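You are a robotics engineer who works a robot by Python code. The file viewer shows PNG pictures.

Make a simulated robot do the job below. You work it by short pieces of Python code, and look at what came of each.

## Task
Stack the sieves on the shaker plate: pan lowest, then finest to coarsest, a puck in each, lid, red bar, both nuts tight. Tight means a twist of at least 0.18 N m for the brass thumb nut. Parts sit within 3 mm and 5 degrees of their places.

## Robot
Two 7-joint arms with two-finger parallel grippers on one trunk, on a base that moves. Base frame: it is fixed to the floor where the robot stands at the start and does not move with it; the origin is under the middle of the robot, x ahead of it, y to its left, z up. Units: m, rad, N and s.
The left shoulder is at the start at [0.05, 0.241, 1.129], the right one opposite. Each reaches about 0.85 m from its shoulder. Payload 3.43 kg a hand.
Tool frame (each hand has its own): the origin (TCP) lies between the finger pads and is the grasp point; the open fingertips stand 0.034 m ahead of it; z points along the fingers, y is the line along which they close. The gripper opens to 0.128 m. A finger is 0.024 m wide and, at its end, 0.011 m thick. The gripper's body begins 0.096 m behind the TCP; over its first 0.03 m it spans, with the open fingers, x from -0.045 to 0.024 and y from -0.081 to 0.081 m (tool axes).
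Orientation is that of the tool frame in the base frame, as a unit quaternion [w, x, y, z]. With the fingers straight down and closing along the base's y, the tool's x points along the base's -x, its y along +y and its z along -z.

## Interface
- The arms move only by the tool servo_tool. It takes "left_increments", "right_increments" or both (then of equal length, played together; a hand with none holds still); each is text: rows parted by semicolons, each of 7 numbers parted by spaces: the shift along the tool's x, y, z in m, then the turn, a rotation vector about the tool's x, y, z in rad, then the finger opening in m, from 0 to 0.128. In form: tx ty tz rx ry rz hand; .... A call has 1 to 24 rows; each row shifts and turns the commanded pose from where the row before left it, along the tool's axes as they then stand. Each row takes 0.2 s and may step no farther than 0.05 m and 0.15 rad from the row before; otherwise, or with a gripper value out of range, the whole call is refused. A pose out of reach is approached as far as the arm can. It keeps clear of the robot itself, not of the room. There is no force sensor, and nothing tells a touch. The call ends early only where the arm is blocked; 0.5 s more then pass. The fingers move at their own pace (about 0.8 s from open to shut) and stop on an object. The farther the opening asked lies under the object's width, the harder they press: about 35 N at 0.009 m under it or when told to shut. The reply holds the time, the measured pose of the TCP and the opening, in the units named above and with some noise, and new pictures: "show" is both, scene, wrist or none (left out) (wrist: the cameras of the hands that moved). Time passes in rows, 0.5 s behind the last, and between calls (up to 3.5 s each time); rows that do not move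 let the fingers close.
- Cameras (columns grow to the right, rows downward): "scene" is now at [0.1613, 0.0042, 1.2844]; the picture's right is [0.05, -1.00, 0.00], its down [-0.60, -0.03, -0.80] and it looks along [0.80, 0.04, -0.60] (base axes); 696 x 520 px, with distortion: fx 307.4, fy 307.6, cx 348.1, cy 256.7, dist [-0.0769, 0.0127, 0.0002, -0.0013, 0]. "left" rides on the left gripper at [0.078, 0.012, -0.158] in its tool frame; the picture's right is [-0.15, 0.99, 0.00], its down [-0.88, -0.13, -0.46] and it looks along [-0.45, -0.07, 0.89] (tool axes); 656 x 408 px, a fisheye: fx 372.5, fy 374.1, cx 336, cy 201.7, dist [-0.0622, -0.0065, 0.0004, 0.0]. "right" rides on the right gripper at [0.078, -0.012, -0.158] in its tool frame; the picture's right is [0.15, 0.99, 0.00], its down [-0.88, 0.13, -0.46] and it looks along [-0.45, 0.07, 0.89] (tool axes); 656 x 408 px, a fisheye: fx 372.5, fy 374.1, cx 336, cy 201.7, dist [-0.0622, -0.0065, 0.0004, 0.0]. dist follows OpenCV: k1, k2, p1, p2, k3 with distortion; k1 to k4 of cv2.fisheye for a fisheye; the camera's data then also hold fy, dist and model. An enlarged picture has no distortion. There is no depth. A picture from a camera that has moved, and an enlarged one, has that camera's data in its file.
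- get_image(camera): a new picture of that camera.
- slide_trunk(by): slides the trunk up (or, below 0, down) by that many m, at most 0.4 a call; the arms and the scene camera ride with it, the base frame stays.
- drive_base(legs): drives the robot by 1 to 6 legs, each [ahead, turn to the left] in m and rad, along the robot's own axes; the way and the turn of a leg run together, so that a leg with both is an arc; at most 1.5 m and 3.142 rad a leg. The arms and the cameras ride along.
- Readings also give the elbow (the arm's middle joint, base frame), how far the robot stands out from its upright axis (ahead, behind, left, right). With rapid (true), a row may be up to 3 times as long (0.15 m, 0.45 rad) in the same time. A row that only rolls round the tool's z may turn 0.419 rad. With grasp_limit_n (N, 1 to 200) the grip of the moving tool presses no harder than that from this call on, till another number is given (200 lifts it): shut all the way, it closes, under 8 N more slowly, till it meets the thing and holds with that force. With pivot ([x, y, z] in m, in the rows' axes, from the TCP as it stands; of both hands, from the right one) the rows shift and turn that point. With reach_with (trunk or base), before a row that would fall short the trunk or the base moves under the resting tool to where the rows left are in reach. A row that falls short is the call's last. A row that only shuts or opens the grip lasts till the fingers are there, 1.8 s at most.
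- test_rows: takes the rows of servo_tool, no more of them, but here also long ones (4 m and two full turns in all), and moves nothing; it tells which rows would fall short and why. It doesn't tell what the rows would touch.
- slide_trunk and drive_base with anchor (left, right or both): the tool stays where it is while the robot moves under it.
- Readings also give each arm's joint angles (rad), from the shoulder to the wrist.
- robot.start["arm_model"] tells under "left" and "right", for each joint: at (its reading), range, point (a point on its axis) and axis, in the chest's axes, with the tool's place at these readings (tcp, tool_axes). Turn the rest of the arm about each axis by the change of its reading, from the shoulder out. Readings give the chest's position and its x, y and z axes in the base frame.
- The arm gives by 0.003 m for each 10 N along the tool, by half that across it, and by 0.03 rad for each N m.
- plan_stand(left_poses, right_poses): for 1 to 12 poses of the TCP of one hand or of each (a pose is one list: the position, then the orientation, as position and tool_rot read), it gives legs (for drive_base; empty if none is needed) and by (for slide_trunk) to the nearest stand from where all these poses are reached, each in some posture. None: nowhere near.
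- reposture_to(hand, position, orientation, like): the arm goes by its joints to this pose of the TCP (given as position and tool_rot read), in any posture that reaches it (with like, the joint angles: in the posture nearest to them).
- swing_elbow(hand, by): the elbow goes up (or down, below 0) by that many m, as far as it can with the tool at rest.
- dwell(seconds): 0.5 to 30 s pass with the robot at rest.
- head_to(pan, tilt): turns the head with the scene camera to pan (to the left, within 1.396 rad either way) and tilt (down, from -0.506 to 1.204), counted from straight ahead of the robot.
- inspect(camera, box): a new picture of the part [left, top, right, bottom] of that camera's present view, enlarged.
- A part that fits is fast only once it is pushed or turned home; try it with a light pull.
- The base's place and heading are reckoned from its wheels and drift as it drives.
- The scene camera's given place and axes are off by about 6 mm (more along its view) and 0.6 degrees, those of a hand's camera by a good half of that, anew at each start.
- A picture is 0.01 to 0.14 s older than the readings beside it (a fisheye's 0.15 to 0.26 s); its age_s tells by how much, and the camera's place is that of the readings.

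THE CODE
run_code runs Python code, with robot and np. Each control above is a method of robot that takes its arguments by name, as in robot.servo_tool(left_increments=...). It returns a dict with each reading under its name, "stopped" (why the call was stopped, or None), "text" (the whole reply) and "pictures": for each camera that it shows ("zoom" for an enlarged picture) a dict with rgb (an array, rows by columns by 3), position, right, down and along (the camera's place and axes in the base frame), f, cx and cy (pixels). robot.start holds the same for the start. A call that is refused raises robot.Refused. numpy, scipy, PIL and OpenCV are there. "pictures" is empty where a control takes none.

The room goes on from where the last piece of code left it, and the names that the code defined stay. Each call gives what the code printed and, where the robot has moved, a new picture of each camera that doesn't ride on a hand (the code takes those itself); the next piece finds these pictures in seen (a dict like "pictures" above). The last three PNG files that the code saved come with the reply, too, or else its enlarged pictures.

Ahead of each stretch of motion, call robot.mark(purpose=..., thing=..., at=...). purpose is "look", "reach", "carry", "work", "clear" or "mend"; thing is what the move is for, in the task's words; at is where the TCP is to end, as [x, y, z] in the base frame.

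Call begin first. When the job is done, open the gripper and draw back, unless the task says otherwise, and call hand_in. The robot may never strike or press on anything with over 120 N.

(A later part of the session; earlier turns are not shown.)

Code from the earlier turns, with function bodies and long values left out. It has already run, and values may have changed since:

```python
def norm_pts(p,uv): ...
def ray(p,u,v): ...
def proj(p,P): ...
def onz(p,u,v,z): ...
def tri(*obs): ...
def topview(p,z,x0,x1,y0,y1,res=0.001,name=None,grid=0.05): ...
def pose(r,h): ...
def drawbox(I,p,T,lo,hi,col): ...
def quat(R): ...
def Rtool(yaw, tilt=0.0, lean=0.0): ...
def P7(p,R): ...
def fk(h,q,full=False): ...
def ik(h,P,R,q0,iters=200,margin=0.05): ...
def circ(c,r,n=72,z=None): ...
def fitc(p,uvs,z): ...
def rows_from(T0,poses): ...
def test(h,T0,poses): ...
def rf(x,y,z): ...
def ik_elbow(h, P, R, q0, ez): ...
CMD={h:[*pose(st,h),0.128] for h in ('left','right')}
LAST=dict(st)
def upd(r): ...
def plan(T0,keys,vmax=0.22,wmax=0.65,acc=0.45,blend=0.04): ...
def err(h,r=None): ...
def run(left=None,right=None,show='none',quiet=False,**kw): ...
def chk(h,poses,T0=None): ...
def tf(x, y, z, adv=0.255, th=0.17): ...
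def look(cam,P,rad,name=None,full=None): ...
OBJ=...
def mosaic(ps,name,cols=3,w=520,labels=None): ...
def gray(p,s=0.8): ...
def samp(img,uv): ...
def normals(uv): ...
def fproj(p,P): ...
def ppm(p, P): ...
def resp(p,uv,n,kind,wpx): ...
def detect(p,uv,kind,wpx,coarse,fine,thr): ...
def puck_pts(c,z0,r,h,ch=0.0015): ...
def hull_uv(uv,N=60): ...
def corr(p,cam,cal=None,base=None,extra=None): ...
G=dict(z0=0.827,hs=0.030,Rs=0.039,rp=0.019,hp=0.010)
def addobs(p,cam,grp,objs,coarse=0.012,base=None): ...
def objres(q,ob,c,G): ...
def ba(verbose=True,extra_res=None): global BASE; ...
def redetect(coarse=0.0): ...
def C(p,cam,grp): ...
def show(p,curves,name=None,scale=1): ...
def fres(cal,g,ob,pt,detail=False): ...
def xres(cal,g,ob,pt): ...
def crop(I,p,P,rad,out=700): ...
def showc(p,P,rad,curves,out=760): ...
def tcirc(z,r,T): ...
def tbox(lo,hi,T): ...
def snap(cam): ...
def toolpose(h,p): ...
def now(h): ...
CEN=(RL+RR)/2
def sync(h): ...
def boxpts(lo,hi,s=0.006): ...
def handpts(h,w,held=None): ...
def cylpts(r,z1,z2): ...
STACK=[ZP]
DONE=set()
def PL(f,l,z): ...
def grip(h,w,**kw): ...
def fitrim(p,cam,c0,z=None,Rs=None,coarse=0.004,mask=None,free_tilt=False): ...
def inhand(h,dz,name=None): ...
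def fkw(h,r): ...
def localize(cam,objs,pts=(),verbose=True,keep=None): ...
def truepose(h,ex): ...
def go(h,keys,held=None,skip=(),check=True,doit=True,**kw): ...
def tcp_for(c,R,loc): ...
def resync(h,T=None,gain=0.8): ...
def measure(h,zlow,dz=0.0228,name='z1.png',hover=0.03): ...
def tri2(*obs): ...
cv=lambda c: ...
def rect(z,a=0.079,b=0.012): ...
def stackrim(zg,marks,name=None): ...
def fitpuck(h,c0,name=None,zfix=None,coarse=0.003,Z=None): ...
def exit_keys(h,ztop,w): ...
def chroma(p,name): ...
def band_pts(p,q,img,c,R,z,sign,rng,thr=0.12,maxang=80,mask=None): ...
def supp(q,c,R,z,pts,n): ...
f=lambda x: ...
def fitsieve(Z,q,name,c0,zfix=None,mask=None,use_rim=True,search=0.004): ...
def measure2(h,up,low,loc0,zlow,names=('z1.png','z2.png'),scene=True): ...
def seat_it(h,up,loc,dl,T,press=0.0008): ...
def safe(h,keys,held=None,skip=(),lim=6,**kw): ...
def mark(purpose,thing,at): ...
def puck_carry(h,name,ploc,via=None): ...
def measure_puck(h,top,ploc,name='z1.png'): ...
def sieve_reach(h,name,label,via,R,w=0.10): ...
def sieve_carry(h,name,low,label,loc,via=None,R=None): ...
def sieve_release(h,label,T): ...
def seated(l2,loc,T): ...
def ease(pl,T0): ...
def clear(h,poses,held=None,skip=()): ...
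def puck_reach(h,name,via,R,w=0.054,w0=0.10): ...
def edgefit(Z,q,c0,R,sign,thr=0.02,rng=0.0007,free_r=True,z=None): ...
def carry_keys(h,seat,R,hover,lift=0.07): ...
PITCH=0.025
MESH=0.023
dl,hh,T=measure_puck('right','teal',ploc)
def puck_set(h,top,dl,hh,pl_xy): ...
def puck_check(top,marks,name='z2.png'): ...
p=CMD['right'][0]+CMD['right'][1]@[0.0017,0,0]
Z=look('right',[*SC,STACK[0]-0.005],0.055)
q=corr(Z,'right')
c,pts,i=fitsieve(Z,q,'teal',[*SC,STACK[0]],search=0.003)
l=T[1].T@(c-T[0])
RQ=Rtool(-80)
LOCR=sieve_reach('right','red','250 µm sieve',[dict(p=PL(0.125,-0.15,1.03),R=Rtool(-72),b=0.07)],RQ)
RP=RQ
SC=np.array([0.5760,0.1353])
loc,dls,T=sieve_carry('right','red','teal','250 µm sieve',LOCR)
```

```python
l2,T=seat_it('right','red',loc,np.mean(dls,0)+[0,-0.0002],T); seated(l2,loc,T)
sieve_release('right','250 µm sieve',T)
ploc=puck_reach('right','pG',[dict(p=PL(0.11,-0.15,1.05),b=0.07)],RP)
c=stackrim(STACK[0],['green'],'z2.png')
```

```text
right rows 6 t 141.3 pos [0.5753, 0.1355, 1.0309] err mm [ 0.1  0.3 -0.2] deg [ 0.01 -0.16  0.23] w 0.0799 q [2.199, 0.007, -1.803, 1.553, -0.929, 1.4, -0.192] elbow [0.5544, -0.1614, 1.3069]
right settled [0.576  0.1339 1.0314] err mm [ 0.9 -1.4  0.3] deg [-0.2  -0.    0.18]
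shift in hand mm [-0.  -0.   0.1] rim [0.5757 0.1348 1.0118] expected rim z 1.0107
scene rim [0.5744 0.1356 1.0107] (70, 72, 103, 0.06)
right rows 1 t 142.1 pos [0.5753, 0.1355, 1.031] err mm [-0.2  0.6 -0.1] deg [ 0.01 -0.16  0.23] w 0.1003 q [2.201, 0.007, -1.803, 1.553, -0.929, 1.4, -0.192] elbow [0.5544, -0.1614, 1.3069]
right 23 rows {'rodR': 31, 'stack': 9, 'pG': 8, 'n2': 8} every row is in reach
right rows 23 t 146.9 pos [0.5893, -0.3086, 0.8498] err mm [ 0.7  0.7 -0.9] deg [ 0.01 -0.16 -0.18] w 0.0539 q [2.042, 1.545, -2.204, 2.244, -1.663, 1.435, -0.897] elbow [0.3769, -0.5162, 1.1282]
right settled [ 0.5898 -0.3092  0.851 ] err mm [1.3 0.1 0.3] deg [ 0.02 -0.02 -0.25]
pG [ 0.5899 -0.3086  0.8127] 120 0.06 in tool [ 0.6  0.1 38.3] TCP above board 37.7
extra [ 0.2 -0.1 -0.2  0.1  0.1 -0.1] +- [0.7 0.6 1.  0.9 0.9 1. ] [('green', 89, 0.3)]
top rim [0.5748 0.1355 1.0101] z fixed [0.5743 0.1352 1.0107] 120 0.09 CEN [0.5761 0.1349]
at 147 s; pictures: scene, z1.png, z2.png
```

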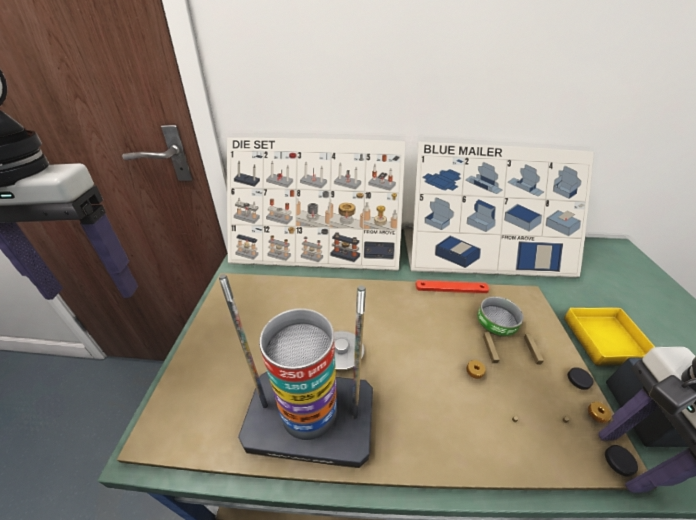

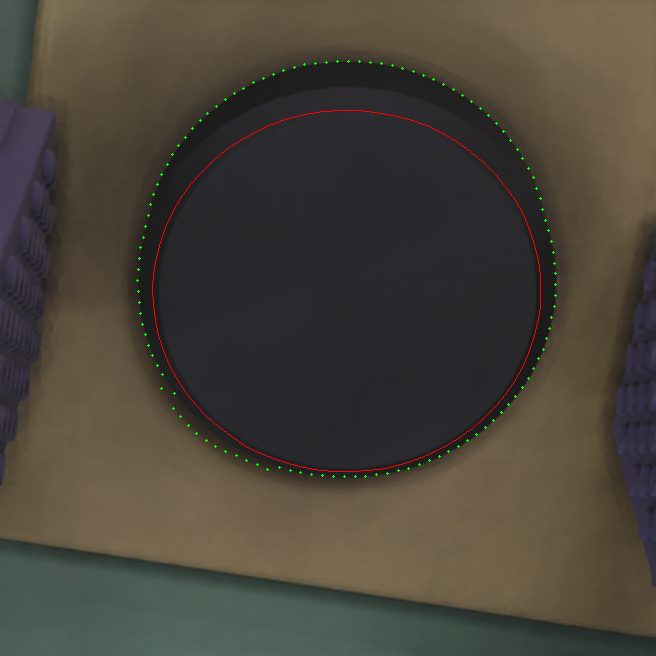

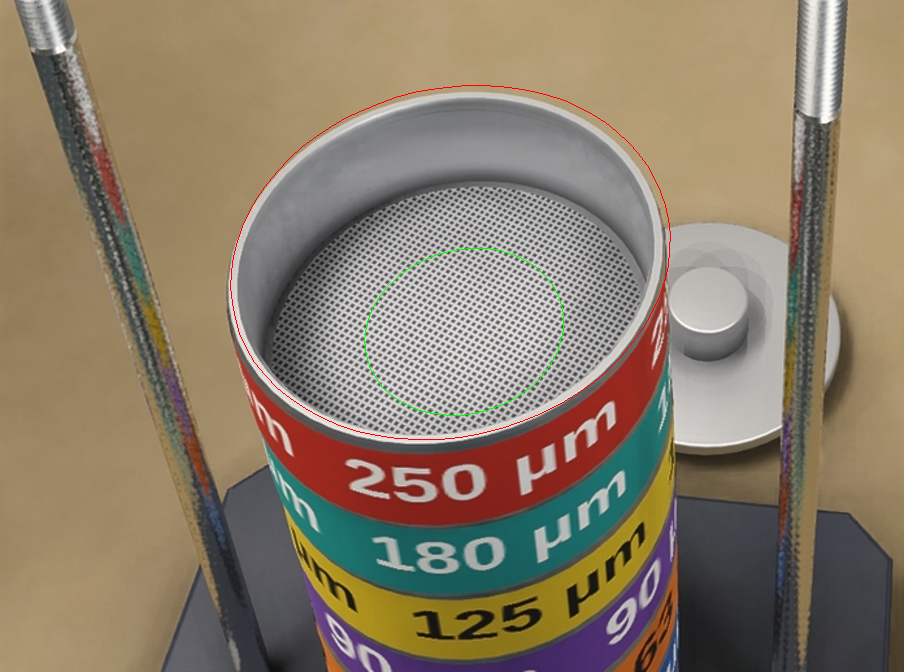

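```python
def stack_report(names,marks=()):
    snap('scene'); ex=localize('scene',marks) if marks else np.zeros(6)
    for i,nm in enumerate(names):
        z=0.8355+0.025*(i+2); Z=look('scene',[*CEN,z-0.012],0.052); q=corr(Z,'scene',extra=ex)
        c,pts,inf=fitsieve(Z,q,nm,[*CEN,z],zfix=z,use_rim=False,search=0.002); print(nm,'off axis mm',((c[:2]-CEN)*1000).round(1),inf)
stack_report(['blue','orange','purple','yellow','teal','red'],['green'])
SC=np.array([0.5745,0.1353]); STACK[0]=1.0106
r=puck_carry('right','pG',ploc,via=[dict(p=PL(0.095,-0.17,1.03),b=0.07)])
dl,hh,T=measure_puck('right','red',ploc)
```

```text
extra [ 0.2 -0.1 -0.2  0.1  0.1 -0.1] +- [0.7 0.6 1.  0.9 0.9 1. ] [('green', 88, 0.29)]
blue off axis mm [-0.1  0.3] (98, 100, 0, 0.05)
orange off axis mm [0.4 0.2] (100, 100, 0, 0.1)
purple off axis mm [0.6 0.2] (95, 98, 0, 0.06)
yellow off axis mm [0.2 0.3] (97, 100, 0, 0.11)
teal off axis mm [-0.5  0.6] (93, 100, 0, 0.09)
red off axis mm [-1.5  0.3] (99, 100, 0, 0.06)
right rows 1 t 147.7 pos [0.5893, -0.3086, 0.8498] err mm [ 0.   0.4 -0.7] deg [ 0.01 -0.16 -0.18] w 0.0365 q [2.042, 1.545, -2.204, 2.243, -1.663, 1.435, -0.897] elbow [0.3769, -0.5162, 1.1282]
right 20 rows {'stack': 12, 'n2': 18} every row is in reach
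right rows 20 t 151.9 pos [0.5735, 0.135, 1.0603] err mm [-1.1  0.3 -0.5] deg [-0.07 -0.09 -0.18] w 0.0365 q [2.171, 0.021, -1.695, 1.51, -0.965, 1.515, -0.166] elbow [0.5587, -0.1668, 1.3001]
right settled [0.5756 0.1341 1.0612] err mm [ 1.  -0.6  0.4] deg [ 0.1  -0.07 -0.12]
rim [0.5761 0.1354 1.0098] (96, 100, 127, 0.05) puck [0.5756 0.1337 1.024 ] 112 0.06 in tool [-0.5 -0.2 37.2]
delta puck [0.5 1.7] delta tool [0.5 1.2] puck bottom above rim 14.1
at 152 s; pictures: scene, z1.png
```

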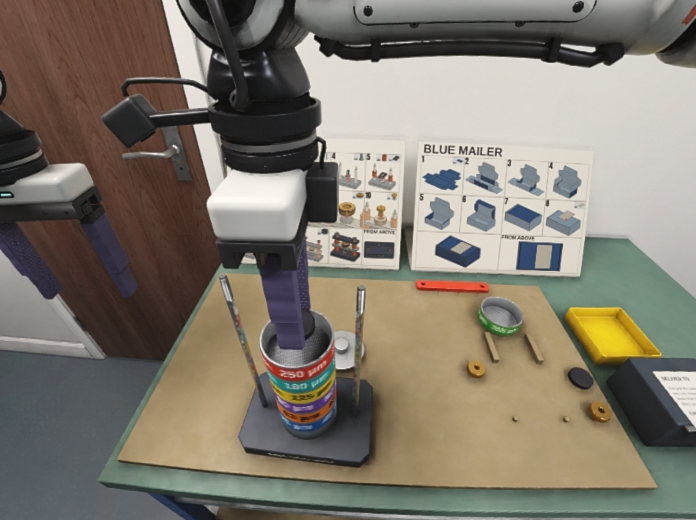

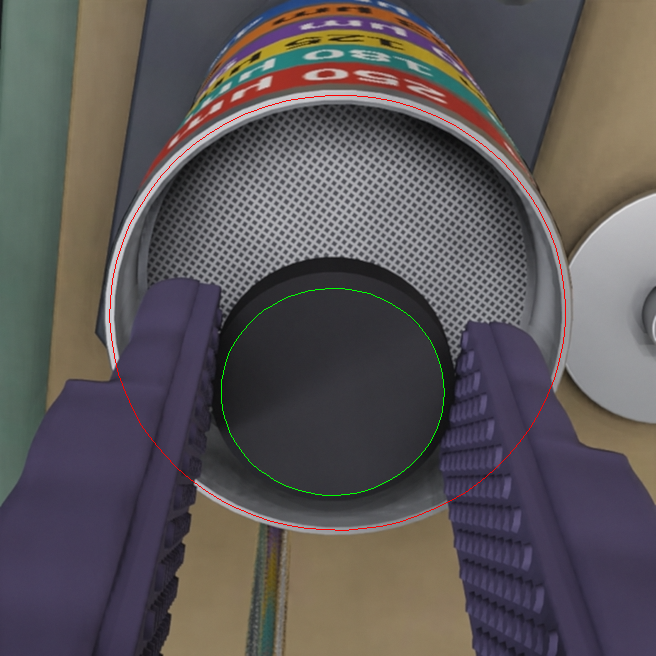

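```python
puck_set('right','red',dl+[0.0002,0.0],hh,np.array([-0.0005,-0.0005]))
LOCG=sieve_reach('right','green','355 µm sieve',[],RP)
cs=puck_check('red',['pF'])
```

```text
right rows 6 t 153.4 pos [0.5749, 0.1357, 1.0252] err mm [-0.4 -0.7  0.7] deg [ 0.01 -0.16 -0.18] w 0.0365 q [2.121, 0.019, -1.735, 1.562, -1.016, 1.445, -0.136] elbow [0.5674, -0.1635, 1.287]
right settled [0.5747 0.1356 1.025 ] err mm [-0.6 -0.8  0.5] deg [ 0.14  0.02 -0.19]
rim in tool [-0.9  0.2 14.4] (98, 100, 112, 0.05)
right rows 1 t 154.2 pos [0.5749, 0.1357, 1.0252] err mm [-0.1 -0.3  0.3] deg [ 0.    0.   -0.18] w 0.0416 q [2.121, 0.019, -1.735, 1.562, -1.016, 1.445, -0.138] elbow [0.5674, -0.1635, 1.287]
right 20 rows {'rodR': 33, 'green': 10, 'pegs': 21, 'bar': 19} every row is in reach
right rows 20 t 158.4 pos [0.8268, -0.1772, 0.8643] err mm [-0.3 -0.1  0.3] deg [-0.09  0.07  0.23] w 0.0998 q [1.745, 0.628, -1.984, 1.22, -1.33, 1.335, -1.07] elbow [0.5858, -0.3439, 1.1639]
right settled [ 0.8276 -0.1762  0.8631] err mm [ 0.5  0.9 -0.9] deg [-0.2  -0.05  0.18]
green in tool [-0.1  1.  19.4] (84, 92, 151, 0.06)
extra [ 0.3  0.1  0.  -0.   0.1  0. ] +- [0.8 0.7 0.9 0.9 0.9 0.9] [('pF', 60, 0.21)]
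sieve [0.574  0.1351 1.0106] puck [0.574  0.1345 0.0169] 170 off sieve mm [-0.  -0.6] off axis [-2.1 -0.4]
at 158 s; pictures: scene, z1.png, z2.png
```

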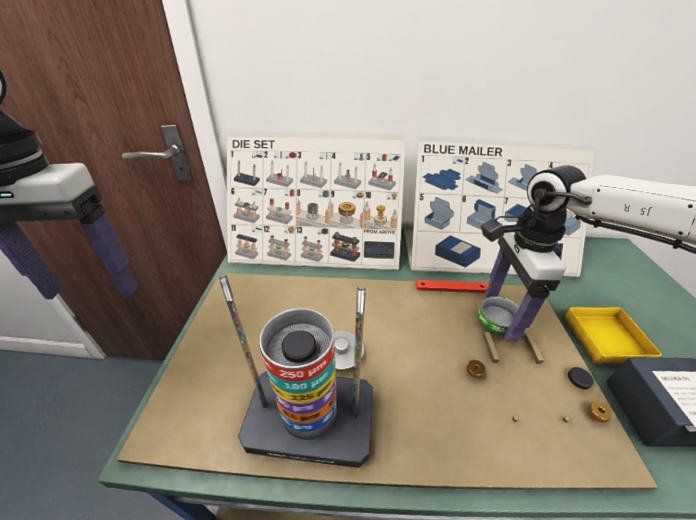

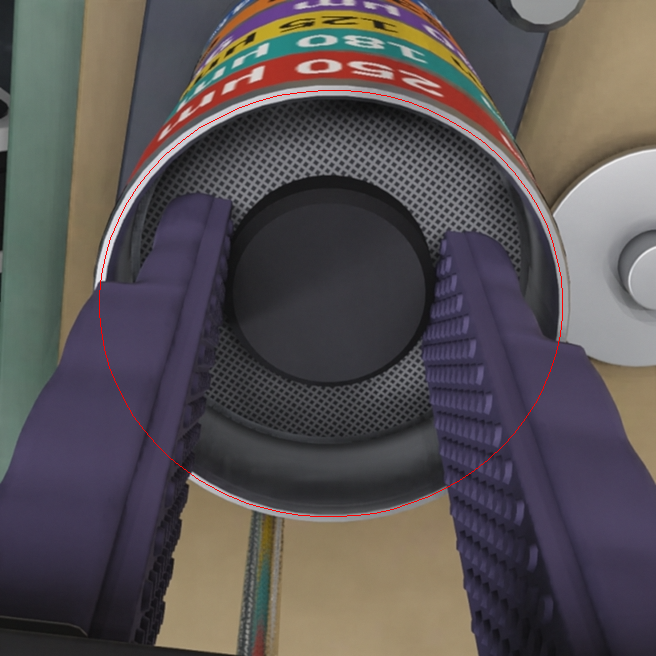

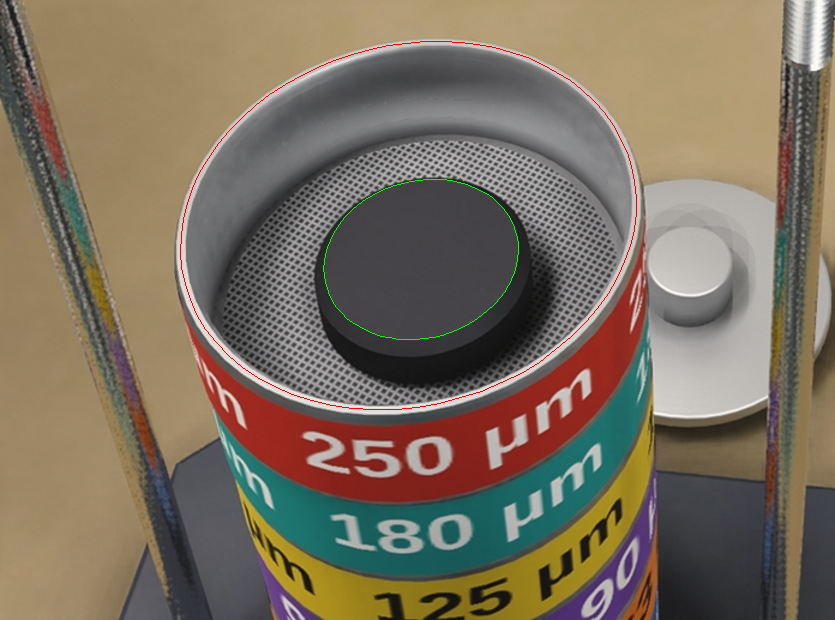

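```python
SC=np.array([0.5742,0.1352])
loc,dls,T=sieve_carry('right','green','red','355 µm sieve',LOCG+[0,0,0.0004])
```

```text
right rows 1 t 159.2 pos [0.827, -0.1772, 0.8643] err mm [-0.2 -0.4  0.5] deg [-0.09  0.07  0.23] w 0.0798 q [1.745, 0.628, -1.983, 1.22, -1.33, 1.335, -1.072] elbow [0.5858, -0.3439, 1.1639]
right 18 rows {'rodL': 21, 'rodR': 22, 'stack': 23, 'pegs': 7} every row is in reach
right rows 18 t 162.9 pos [0.5722, 0.1349, 1.0848] err mm [-2.1 -0.4 -0. ] deg [-0.09  0.07  0.23] w 0.0798 q [2.208, 0.014, -1.67, 1.459, -0.93, 1.569, -0.194] elbow [0.551, -0.1665, 1.3093]
right settled [0.5732 0.1338 1.0848] err mm [-1.1 -1.5  0. ] deg [-0.15 -0.07  0.19]
right held [0.5729 0.1347 1.0663] (92, 97, 146, 0.09) lower [0.5747 0.1344 1.0106] (90, 100, 0, 0.05) delta mm [ 1.7 -0.3]
scene held [0.5722 0.135  1.0663] (66, 72, 108, 0.1) lower [0.5742 0.1355 1.0106] (97, 100, 0, 0.06) delta mm [2.  0.5]
in tool [ 1.  -0.1 18.6]
at 163 s; pictures: scene, z1.png, z2.png
```

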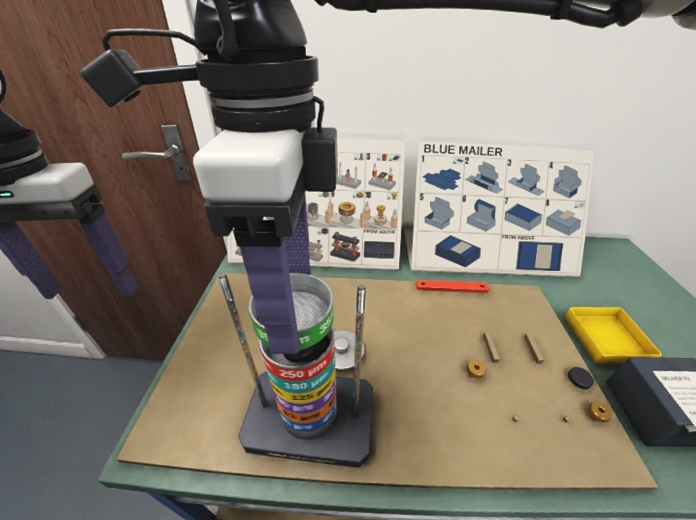

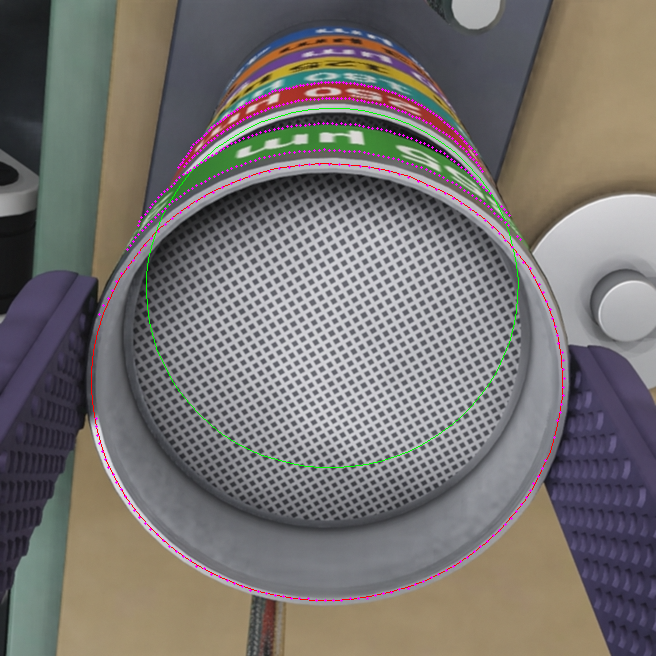

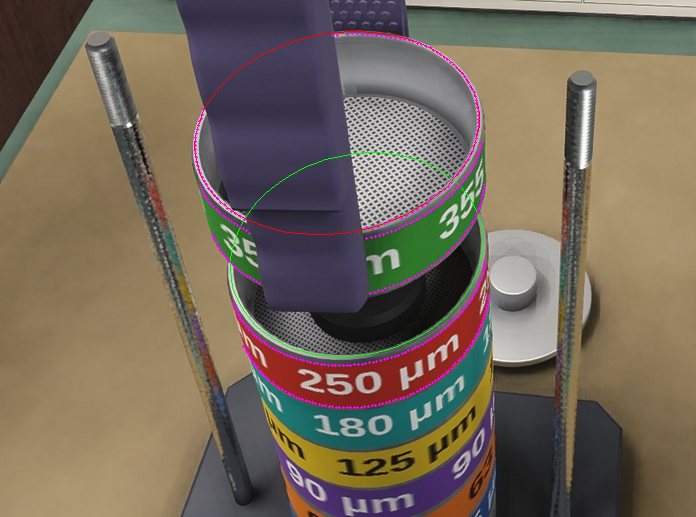

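```python
ztop=STACK[0]+PITCH; zm=(T[0][2]+LAST['right_position'][2])/2; dz=(ztop+loc[2]-0.0006)-zm; p=CMD['right'][0]+np.r_[np.mean(dls,0)+[0.0003,0],0]
r=go('right',[dict(p=p+[0,0,dz+0.013],v=0.08,b=0.003),dict(p=p+[0,0,dz+0.003],v=0.03,b=0.001),dict(p=p+[0.0021,0,dz+0.0015],v=0.012,b=0.0005),dict(p=p+[0.0021,0,dz],v=0.012)],check=False)
T=now('right'); c0=T[0]+T[1]@loc; Z=look('right',c0-[0,0,0.01],0.058); c,_,i=fitsieve(Z,corr(Z,'right'),'green',c0,search=0.002); l2=T[1].T@(c-T[0]); print('shift',((l2-loc)*1000).round(1),c,ztop)
stack_report(['blue','orange','purple','yellow','teal','red','green'],['pF'])
Z=look('scene',[*SC,ztop-0.02],0.075); show(corr(Z,'scene'),[circ([*CEN,ztop],0.04)[15:58],circ([*CEN,ztop-PITCH],0.04)[15:58]],'z2.png',1.3)
```

```text
right rows 7 t 164.4 pos [0.5784, 0.1353, 1.0537] err mm [-0.2 -0.2  0.1] deg [-0.18  0.15  0.23] w 0.0798 q [2.161, 0.016, -1.705, 1.499, -0.972, 1.513, -0.182] elbow [0.561, -0.1632, 1.2984]
right settled [0.5785 0.1342 1.0535] err mm [-0.  -1.3 -0.1] deg [-0.25  0.08  0.19]
shift [-0. -0.  0.] [0.5782 0.135  1.0349] 1.0355999999999999
extra [ 0.3  0.1  0.  -0.   0.1  0. ] +- [0.8 0.7 0.9 0.9 0.9 0.9] [('pF', 60, 0.2)]
blue off axis mm [-0.1  0.2] (98, 100, 0, 0.06)
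orange off axis mm [0.4 0.2] (100, 100, 0, 0.1)
purple off axis mm [0.6 0.1] (94, 97, 0, 0.08)
yellow off axis mm [0.1 0.2] (98, 100, 0, 0.11)
teal off axis mm [-0.6  0.3] (97, 100, 0, 0.06)
red off axis mm [0.2 0.4] (75, 100, 0, 0.08)
green off axis mm [1.3 0.5] (68, 71, 0, 0.04)
at 164 s; pictures: scene, z2.png
```

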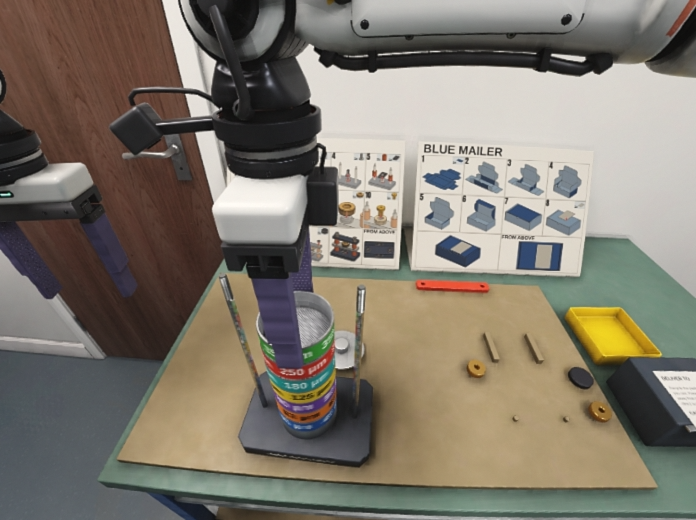

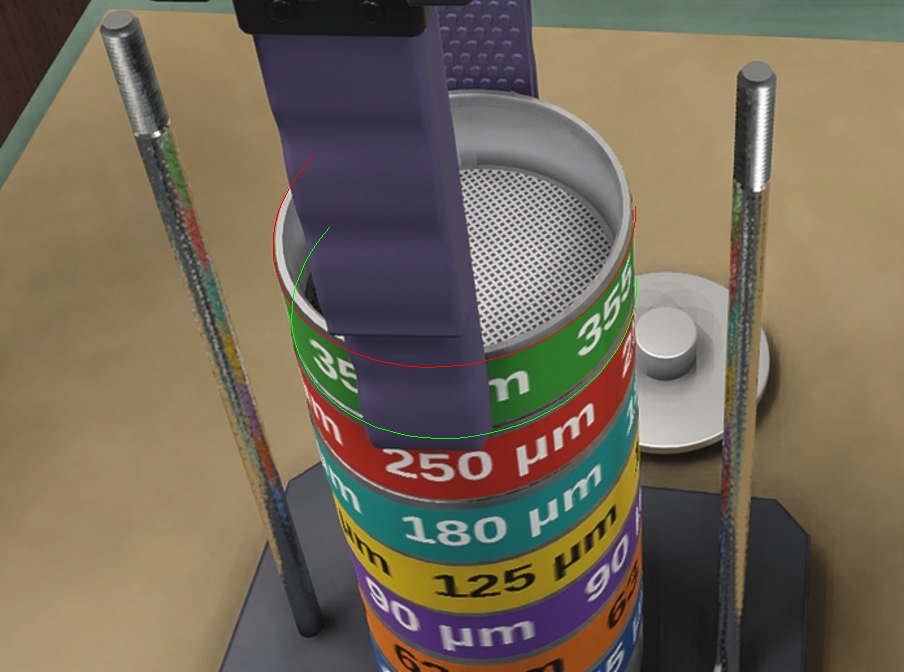

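```python
sieve_release('right','355 µm sieve',T)
ploc=puck_reach('right','pF',[dict(p=PL(0.12,-0.16,1.07),R=Rtool(-100),b=0.07)],Rtool(-125))
c=stackrim(STACK[0],[],'z2.png')
```

```text
right rows 1 t 165.2 pos [0.5792, 0.1359, 1.0521] err mm [ 0.7  1.  -1.5] deg [-0.26  0.22  0.23] w 0.0999 q [2.157, 0.016, -1.707, 1.496, -0.974, 1.511, -0.183] elbow [0.5612, -0.1615, 1.2926]
right 23 rows {'stack': 8, 'pF': 8, 'n2': 9, 'box': 26, 'tray': 24} every row is in reach
right rows 23 t 170.2 pos [0.7169, -0.2974, 0.8504] err mm [ 0.4  0.3 -0.3] deg [-0.26 -0.   -0.23] w 0.054 q [1.911, 1.148, -2.135, 1.758, -1.482, 1.3, -0.253] elbow [0.4834, -0.4684, 1.1659]
right settled [ 0.7159 -0.2988  0.8508] err mm [-0.5 -1.1  0.1] deg [-0.1  -0.07 -0.15]
pF [ 0.7171 -0.2987  0.8127] 117 0.08 in tool [ 0.8  0.8 38.1] TCP above board 37.9
extra [0. 0. 0. 0. 0. 0.] +- [1.2 1.2 1.2 1.  1.  1. ] []
top rim [0.5775 0.136  1.0349] z fixed [0.577  0.1356 1.0356] 120 0.09 CEN [0.5761 0.1349]
at 170 s; pictures: scene, z1.png, z2.png
```

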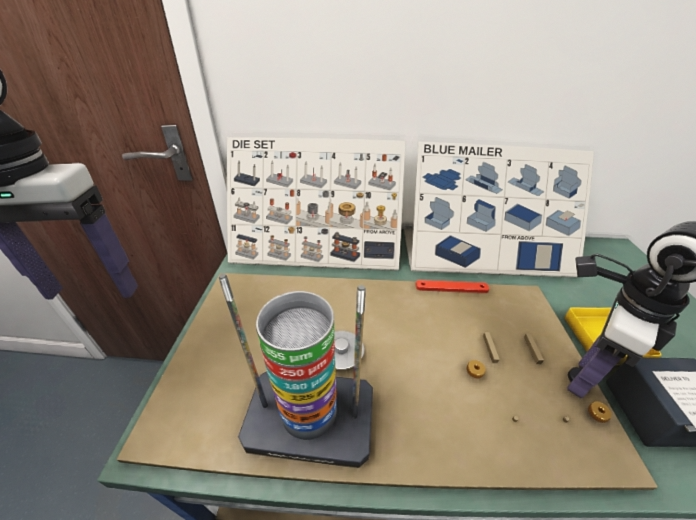

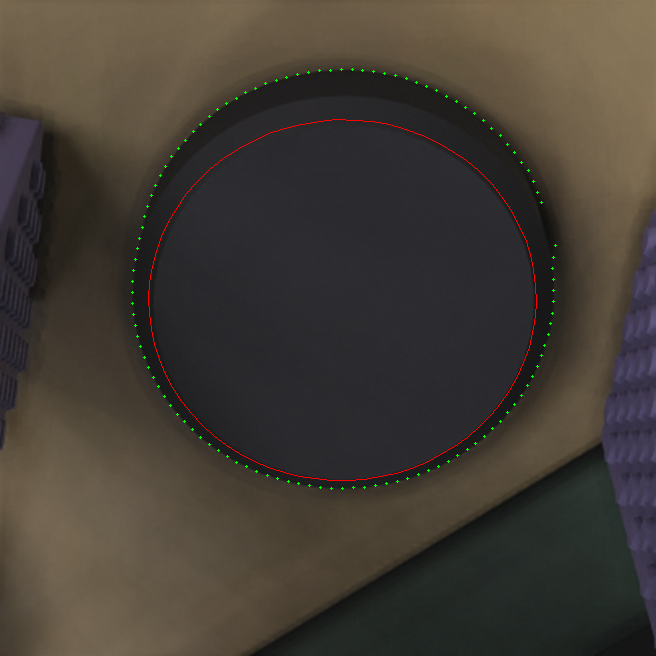

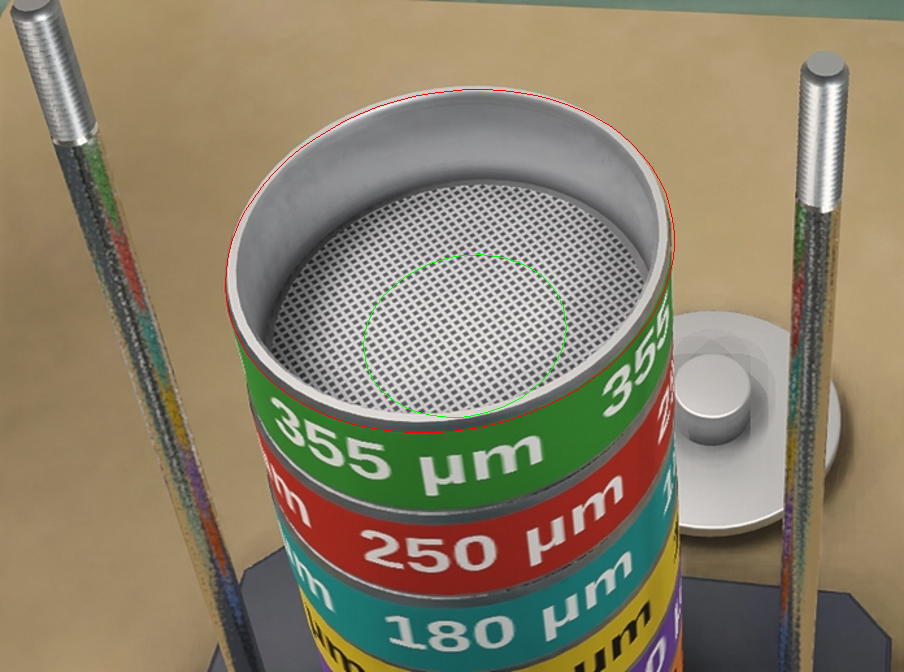

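```python
SC=np.array([0.5771,0.1354]); STACK[0]=1.0355
r=puck_carry('right','pF',ploc,via=[dict(p=PL(0.12,-0.17,1.055),R=Rtool(-97),b=0.07)])
dl,hh,T=measure_puck('right','green',ploc)
```

```text
right rows 1 t 171.2 pos [0.717, -0.2974, 0.8502] err mm [ 0.6  0.6 -0.4] deg [-0.2  -0.11 -0.08] w 0.0368 q [1.909, 1.148, -2.135, 1.758, -1.484, 1.3, -0.253] elbow [0.4834, -0.4684, 1.1659]
right 20 rows {'stack': 12, 'n2': 12, 'box': 26} every row is in reach
right rows 20 t 175.3 pos [0.577, 0.1369, 1.0847] err mm [-0.2  2.3 -1.2] deg [ 0.07  0.09 -0.02] w 0.0368 q [2.161, 0.014, -1.623, 1.443, -0.981, 1.606, -0.176] elbow [0.5595, -0.164, 1.2996]
right settled [0.5765 0.1359 1.0856] err mm [-0.8  1.3 -0.4] deg [-0.08  0.06  0.04]
rim [0.5768 0.1368 1.0343] (88, 97, 127, 0.05) puck [0.5761 0.137  1.0481] 96 0.04 in tool [ 1.2 -0.1 37.4]
delta puck [ 0.7 -0.2] delta tool [0.3 1. ] puck bottom above rim 13.9
at 175 s; pictures: scene, z1.png
```

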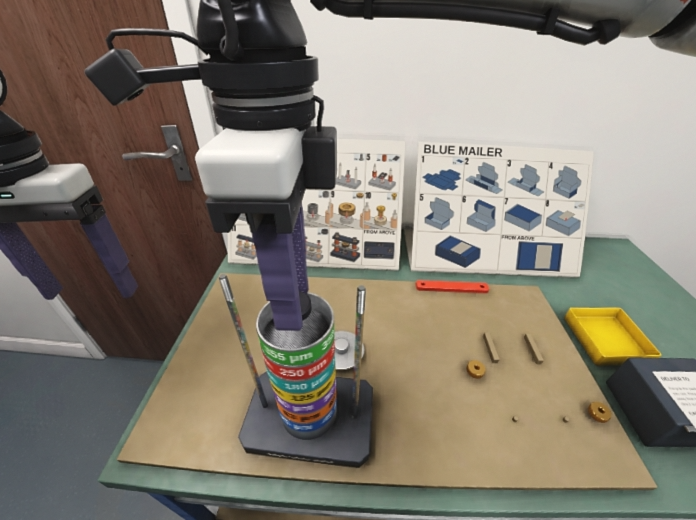

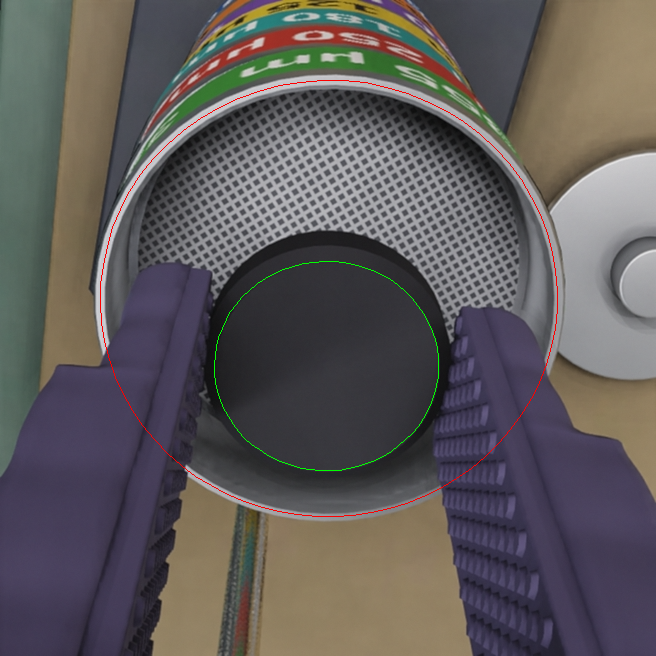

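```python
puck_set('right','green',dl+[-0.0004,0.0],hh,np.array([0.0012,-0.0003]))
tl=np.r_[OBJ['lid'],0.860]
for yaw in (-35,-42,-50,-58,-66,-80,-140,-160,-175):
    pl=plan([tl+[0,0,0.24],Rtool(yaw),0.045],[dict(p=tl)],vmax=0.08); sv=CMD['right']; CMD['right']=[tl+[0,0,0.24],Rtool(yaw),0.045]
    print(yaw,clear('right',pl,skip=['lid'])); CMD['right']=sv
```

```text
right rows 6 t 176.7 pos [0.5786, 0.1343, 1.0496] err mm [ 1.1 -0.1 -0.3] deg [-0.09  0.07 -0.02] w 0.0368 q [2.122, 0.024, -1.677, 1.518, -1.016, 1.522, -0.152] elbow [0.5685, -0.164, 1.287]
right settled [0.5769 0.1333 1.0487] err mm [-0.6 -1.1 -1.2] deg [-0.1   0.07 -0.01]
rim in tool [ 1.5  0.3 14.8] (92, 96, 116, 0.07)
right rows 1 t 177.4 pos [0.5786, 0.1343, 1.0496] err mm [1.  0.3 0.2] deg [ 0.    0.   -0.02] w 0.0421 q [2.122, 0.026, -1.677, 1.518, -1.016, 1.522, -0.152] elbow [0.5639, -0.1641, 1.2913]
-35 {'stack': -12, 'plate': 27}
-42 {'stack': 0, 'plate': 25}
-50 {'stack': 14, 'plate': 23}
-58 {'stack': 21, 'plate': 22}
-66 {'stack': 11, 'plate': 21}
-80 {'stack': 1, 'plate': 22}
-140 {'stack': -2, 'plate': 29}
-160 {'stack': 24}
-175 {}
at 177 s; pictures: scene, z1.png
```

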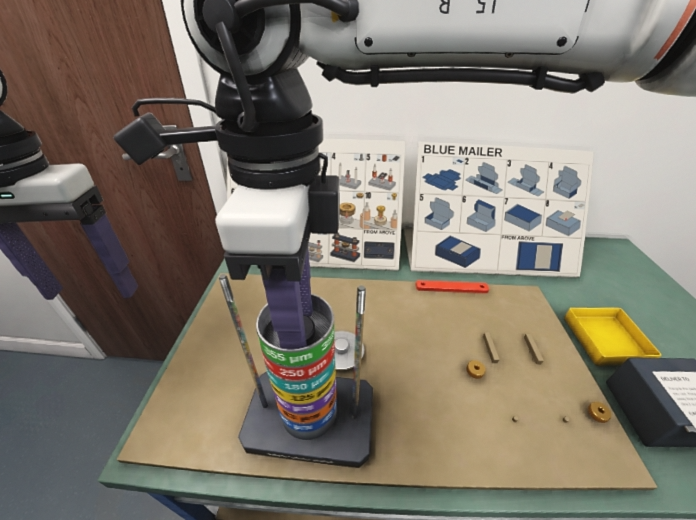

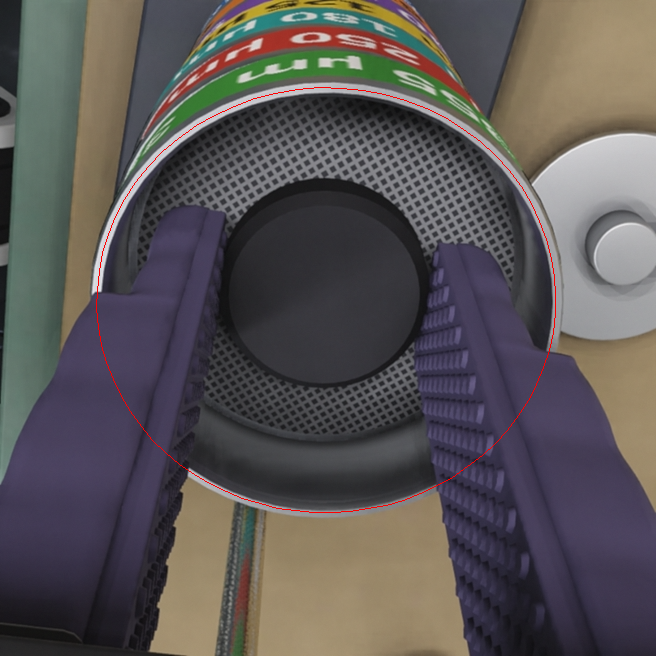

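```python
RLID=Rtool(-57); p=CMD['right'][0]
pl=safe('right',[dict(p=np.r_[p[:2],1.11],b=0.025),dict(p=np.r_[OBJ['lid']+[0.01,0],1.11],R=RLID,w=0.045,b=0.04),dict(p=tl+[0.003,0,0.08],b=0.03),dict(p=tl,v=0.08)],skip=['lid','stack'])
print(clear('right',pl[3:],skip=['lid']) if False else '')
sv=CMD['right']; CMD['right']=list(pl[2]); print(clear('right',pl[3:],skip=['lid']),pl[2][0]); cl=clear('right',pl[3:],skip=['lid']); CMD['right']=sv
assert min(cl.values())>8
mark('reach','lid',tl); r=run(right=pl)
cs=puck_check('green',[])
T=now('right'); Z=look('right',[*OBJ['lid'],0.83],0.052); q=corr(Z,'right'); c=OBJ['lid']
show(q,[circ([*c,0.8375],0.011),circ([*c,0.8227],0.040)],'z1.png')
```

```text
right 18 rows {'rodR': 32, 'plate': 22} every row is in reach

{'rodR': 32, 'stack': 22, 'plate': 22} [0.5938 0.1315 1.1092]
right rows 18 t 181.1 pos [0.7003, 0.1141, 0.8596] err mm [ 1.   0.7 -0.4] deg [ 0.05 -0.16  0.13] w 0.0448 q [1.698, 0.045, -1.862, 1.278, -1.363, 1.337, -0.815] elbow [0.6104, -0.1676, 1.163]
extra [0. 0. 0. 0. 0. 0.] +- [1.2 1.2 1.2 1.  1.  1. ] []
sieve [0.5767 0.1355 1.0355] puck [0.5766 0.1353 0.0169] 150 off sieve mm [-0.1 -0.3] off axis [0.5 0.3]
right settled [0.6996 0.1136 0.8596] err mm [ 0.3  0.2 -0.4] deg [-0.    0.03  0.16]
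at 181 s; pictures: scene, z2.png, z1.png
```

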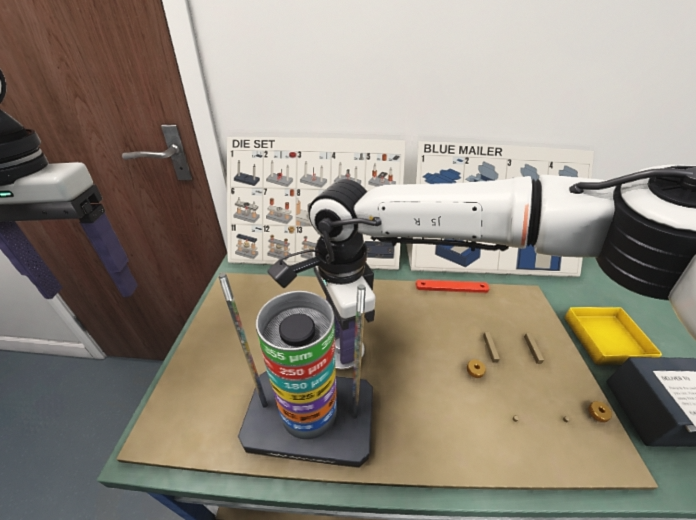

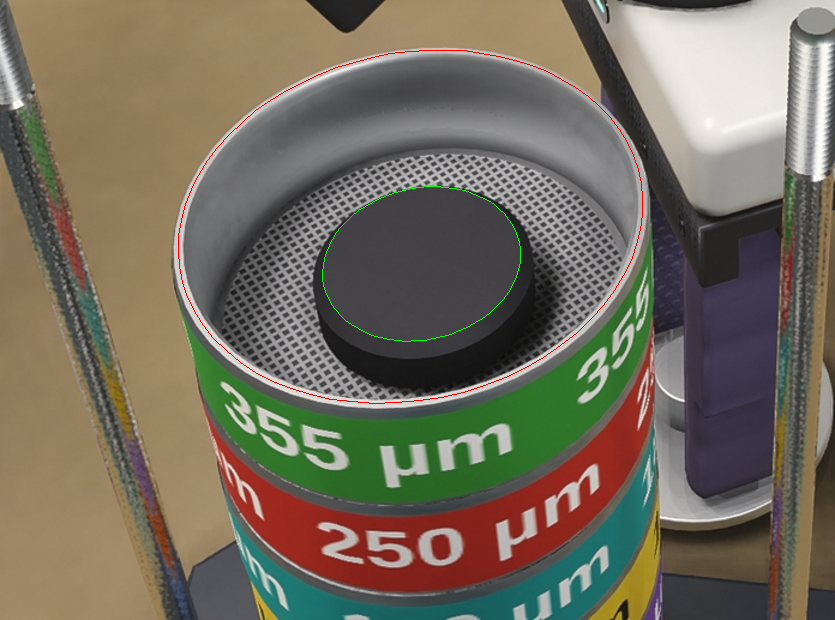

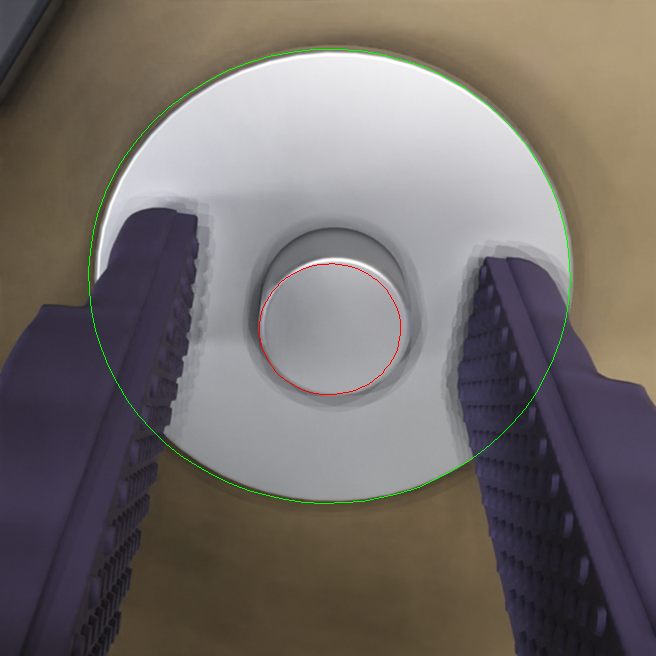

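```python
SC=np.array([0.5768,0.1354])
resync('right',T,0.7); mark('reach','lid',CMD['right'][0]); r=grip('right',0.017); assert 0.021<r['right_width']<0.026; DONE.add('lid')
lloc=np.array([0.0,0,0.037]); heldl=np.vstack([cylpts(0.04,0.037,0.041),cylpts(0.037,0.041,0.047)])
seat=np.r_[SC,STACK[0]-0.0068+0.0469]; p=CMD['right'][0]
pl=safe('right',[dict(p=p+[0.003,0,0.08],b=0.03),dict(p=np.r_[p[:2]+[0.008,0.005],seat[2]+0.052],b=0.04),dict(p=seat+[0,0,0.05],b=0.018),dict(p=seat+[0,0,0.03],v=0.1)],heldl)
mark('carry','lid',seat); r=run(right=pl)
T=now('right'); ch=T[0]+T[1]@lloc; Z=look('right',(ch+[*SC,STACK[0]-0.02])/2,0.06); q=corr(Z,'right'); ZL1=Z
show(q,[circ(ch,0.04),circ([*SC,STACK[0]],0.04)],'z1.png')
snap('scene'); ZL2=look('scene',(ch+[*SC,STACK[0]-0.02])/2,0.07); show(corr(ZL2,'scene'),[circ(ch,0.04),circ([*SC,STACK[0]],0.04)],'z2.png',1.3)
```

```text
right rows 1 t 182.1 pos [0.7004, 0.1142, 0.8595] err mm [ 0.6  0.5 -0.2] deg [ 0.05 -0.16  0.13] w 0.0232 q [1.698, 0.045, -1.862, 1.276, -1.363, 1.337, -0.817] elbow [0.6109, -0.1665, 1.1607]
right 14 rows {'rodL': 21, 'rodR': 21, 'stack': 22, 'plate': 21} every row is in reach
right rows 14 t 185.0 pos [0.5763, 0.1362, 1.1063] err mm [-0.5  0.8  0.7] deg [-0.11 -0.2   0.13] w 0.0232 q [2.154, 0.007, -1.559, 1.398, -0.998, 1.681, -0.578] elbow [0.5587, -0.1609, 1.2998]
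right settled [0.577  0.1351 1.106 ] err mm [ 0.2 -0.3  0.4] deg [-0.12  0.    0.05]
at 185 s; pictures: scene, z1.png, z2.png
```

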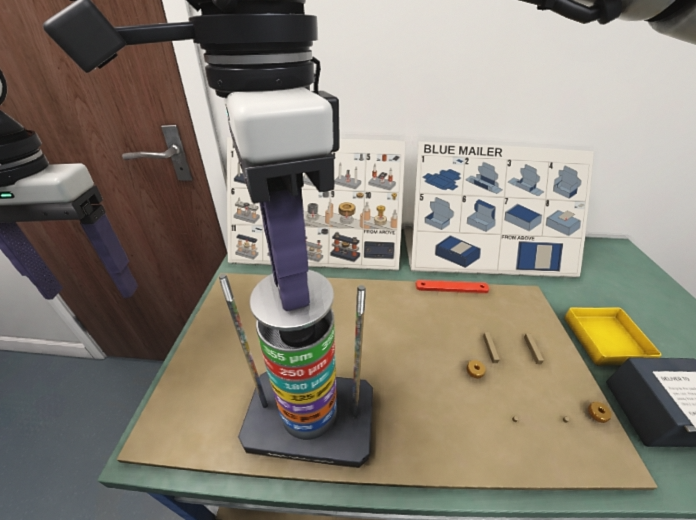

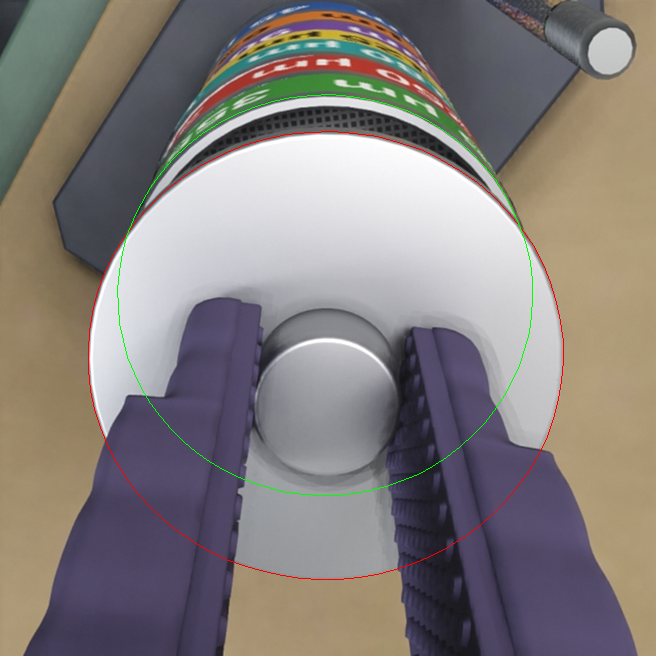

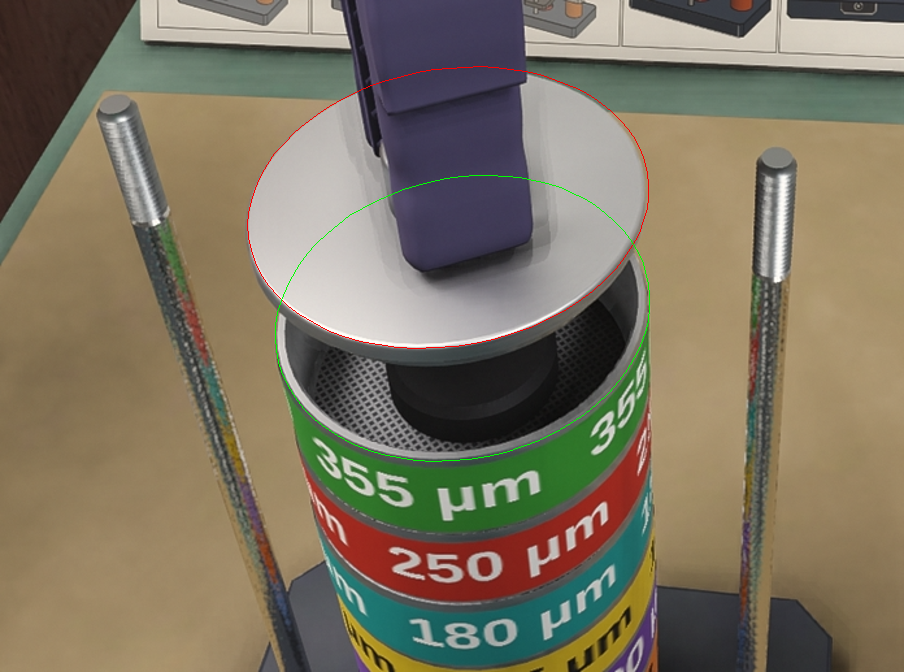

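```python
p=CMD['right'][0]+[-0.0005,0.0002,0]
r=go('right',[dict(p=p+[0,0,-0.018],v=0.08,b=0.003),dict(p=p+[0,0,-0.0328],v=0.03)],check=False)
T=now('right'); ch=T[0]+T[1]@lloc; print('lid top',ch); Z=look('right',ch-[0,0,0.01],0.058); show(corr(Z,'right'),[circ(ch,0.04),circ([*SC,STACK[0]],0.04)],'z1.png')
snap('scene'); Z=look('scene',[*SC,STACK[0]-0.005],0.055); show(corr(Z,'scene'),[circ([*SC,STACK[0]],0.04)[15:30]],'z2.png',1.3)
```

```text
right rows 7 t 186.5 pos [0.5759, 0.1363, 1.0744] err mm [-0.4  0.7  1.6] deg [-0.01 -0.26  0.13] w 0.0232 q [2.108, 0.019, -1.588, 1.468, -1.037, 1.62, -0.546] elbow [0.5663, -0.1645, 1.2879]
right settled [0.5769 0.1353 1.0755] err mm [ 0.6 -0.3  2.7] deg [-0.1  -0.12  0.14]
lid top [0.577  0.1352 1.0385]
at 187 s; pictures: scene, z1.png, z2.png
```

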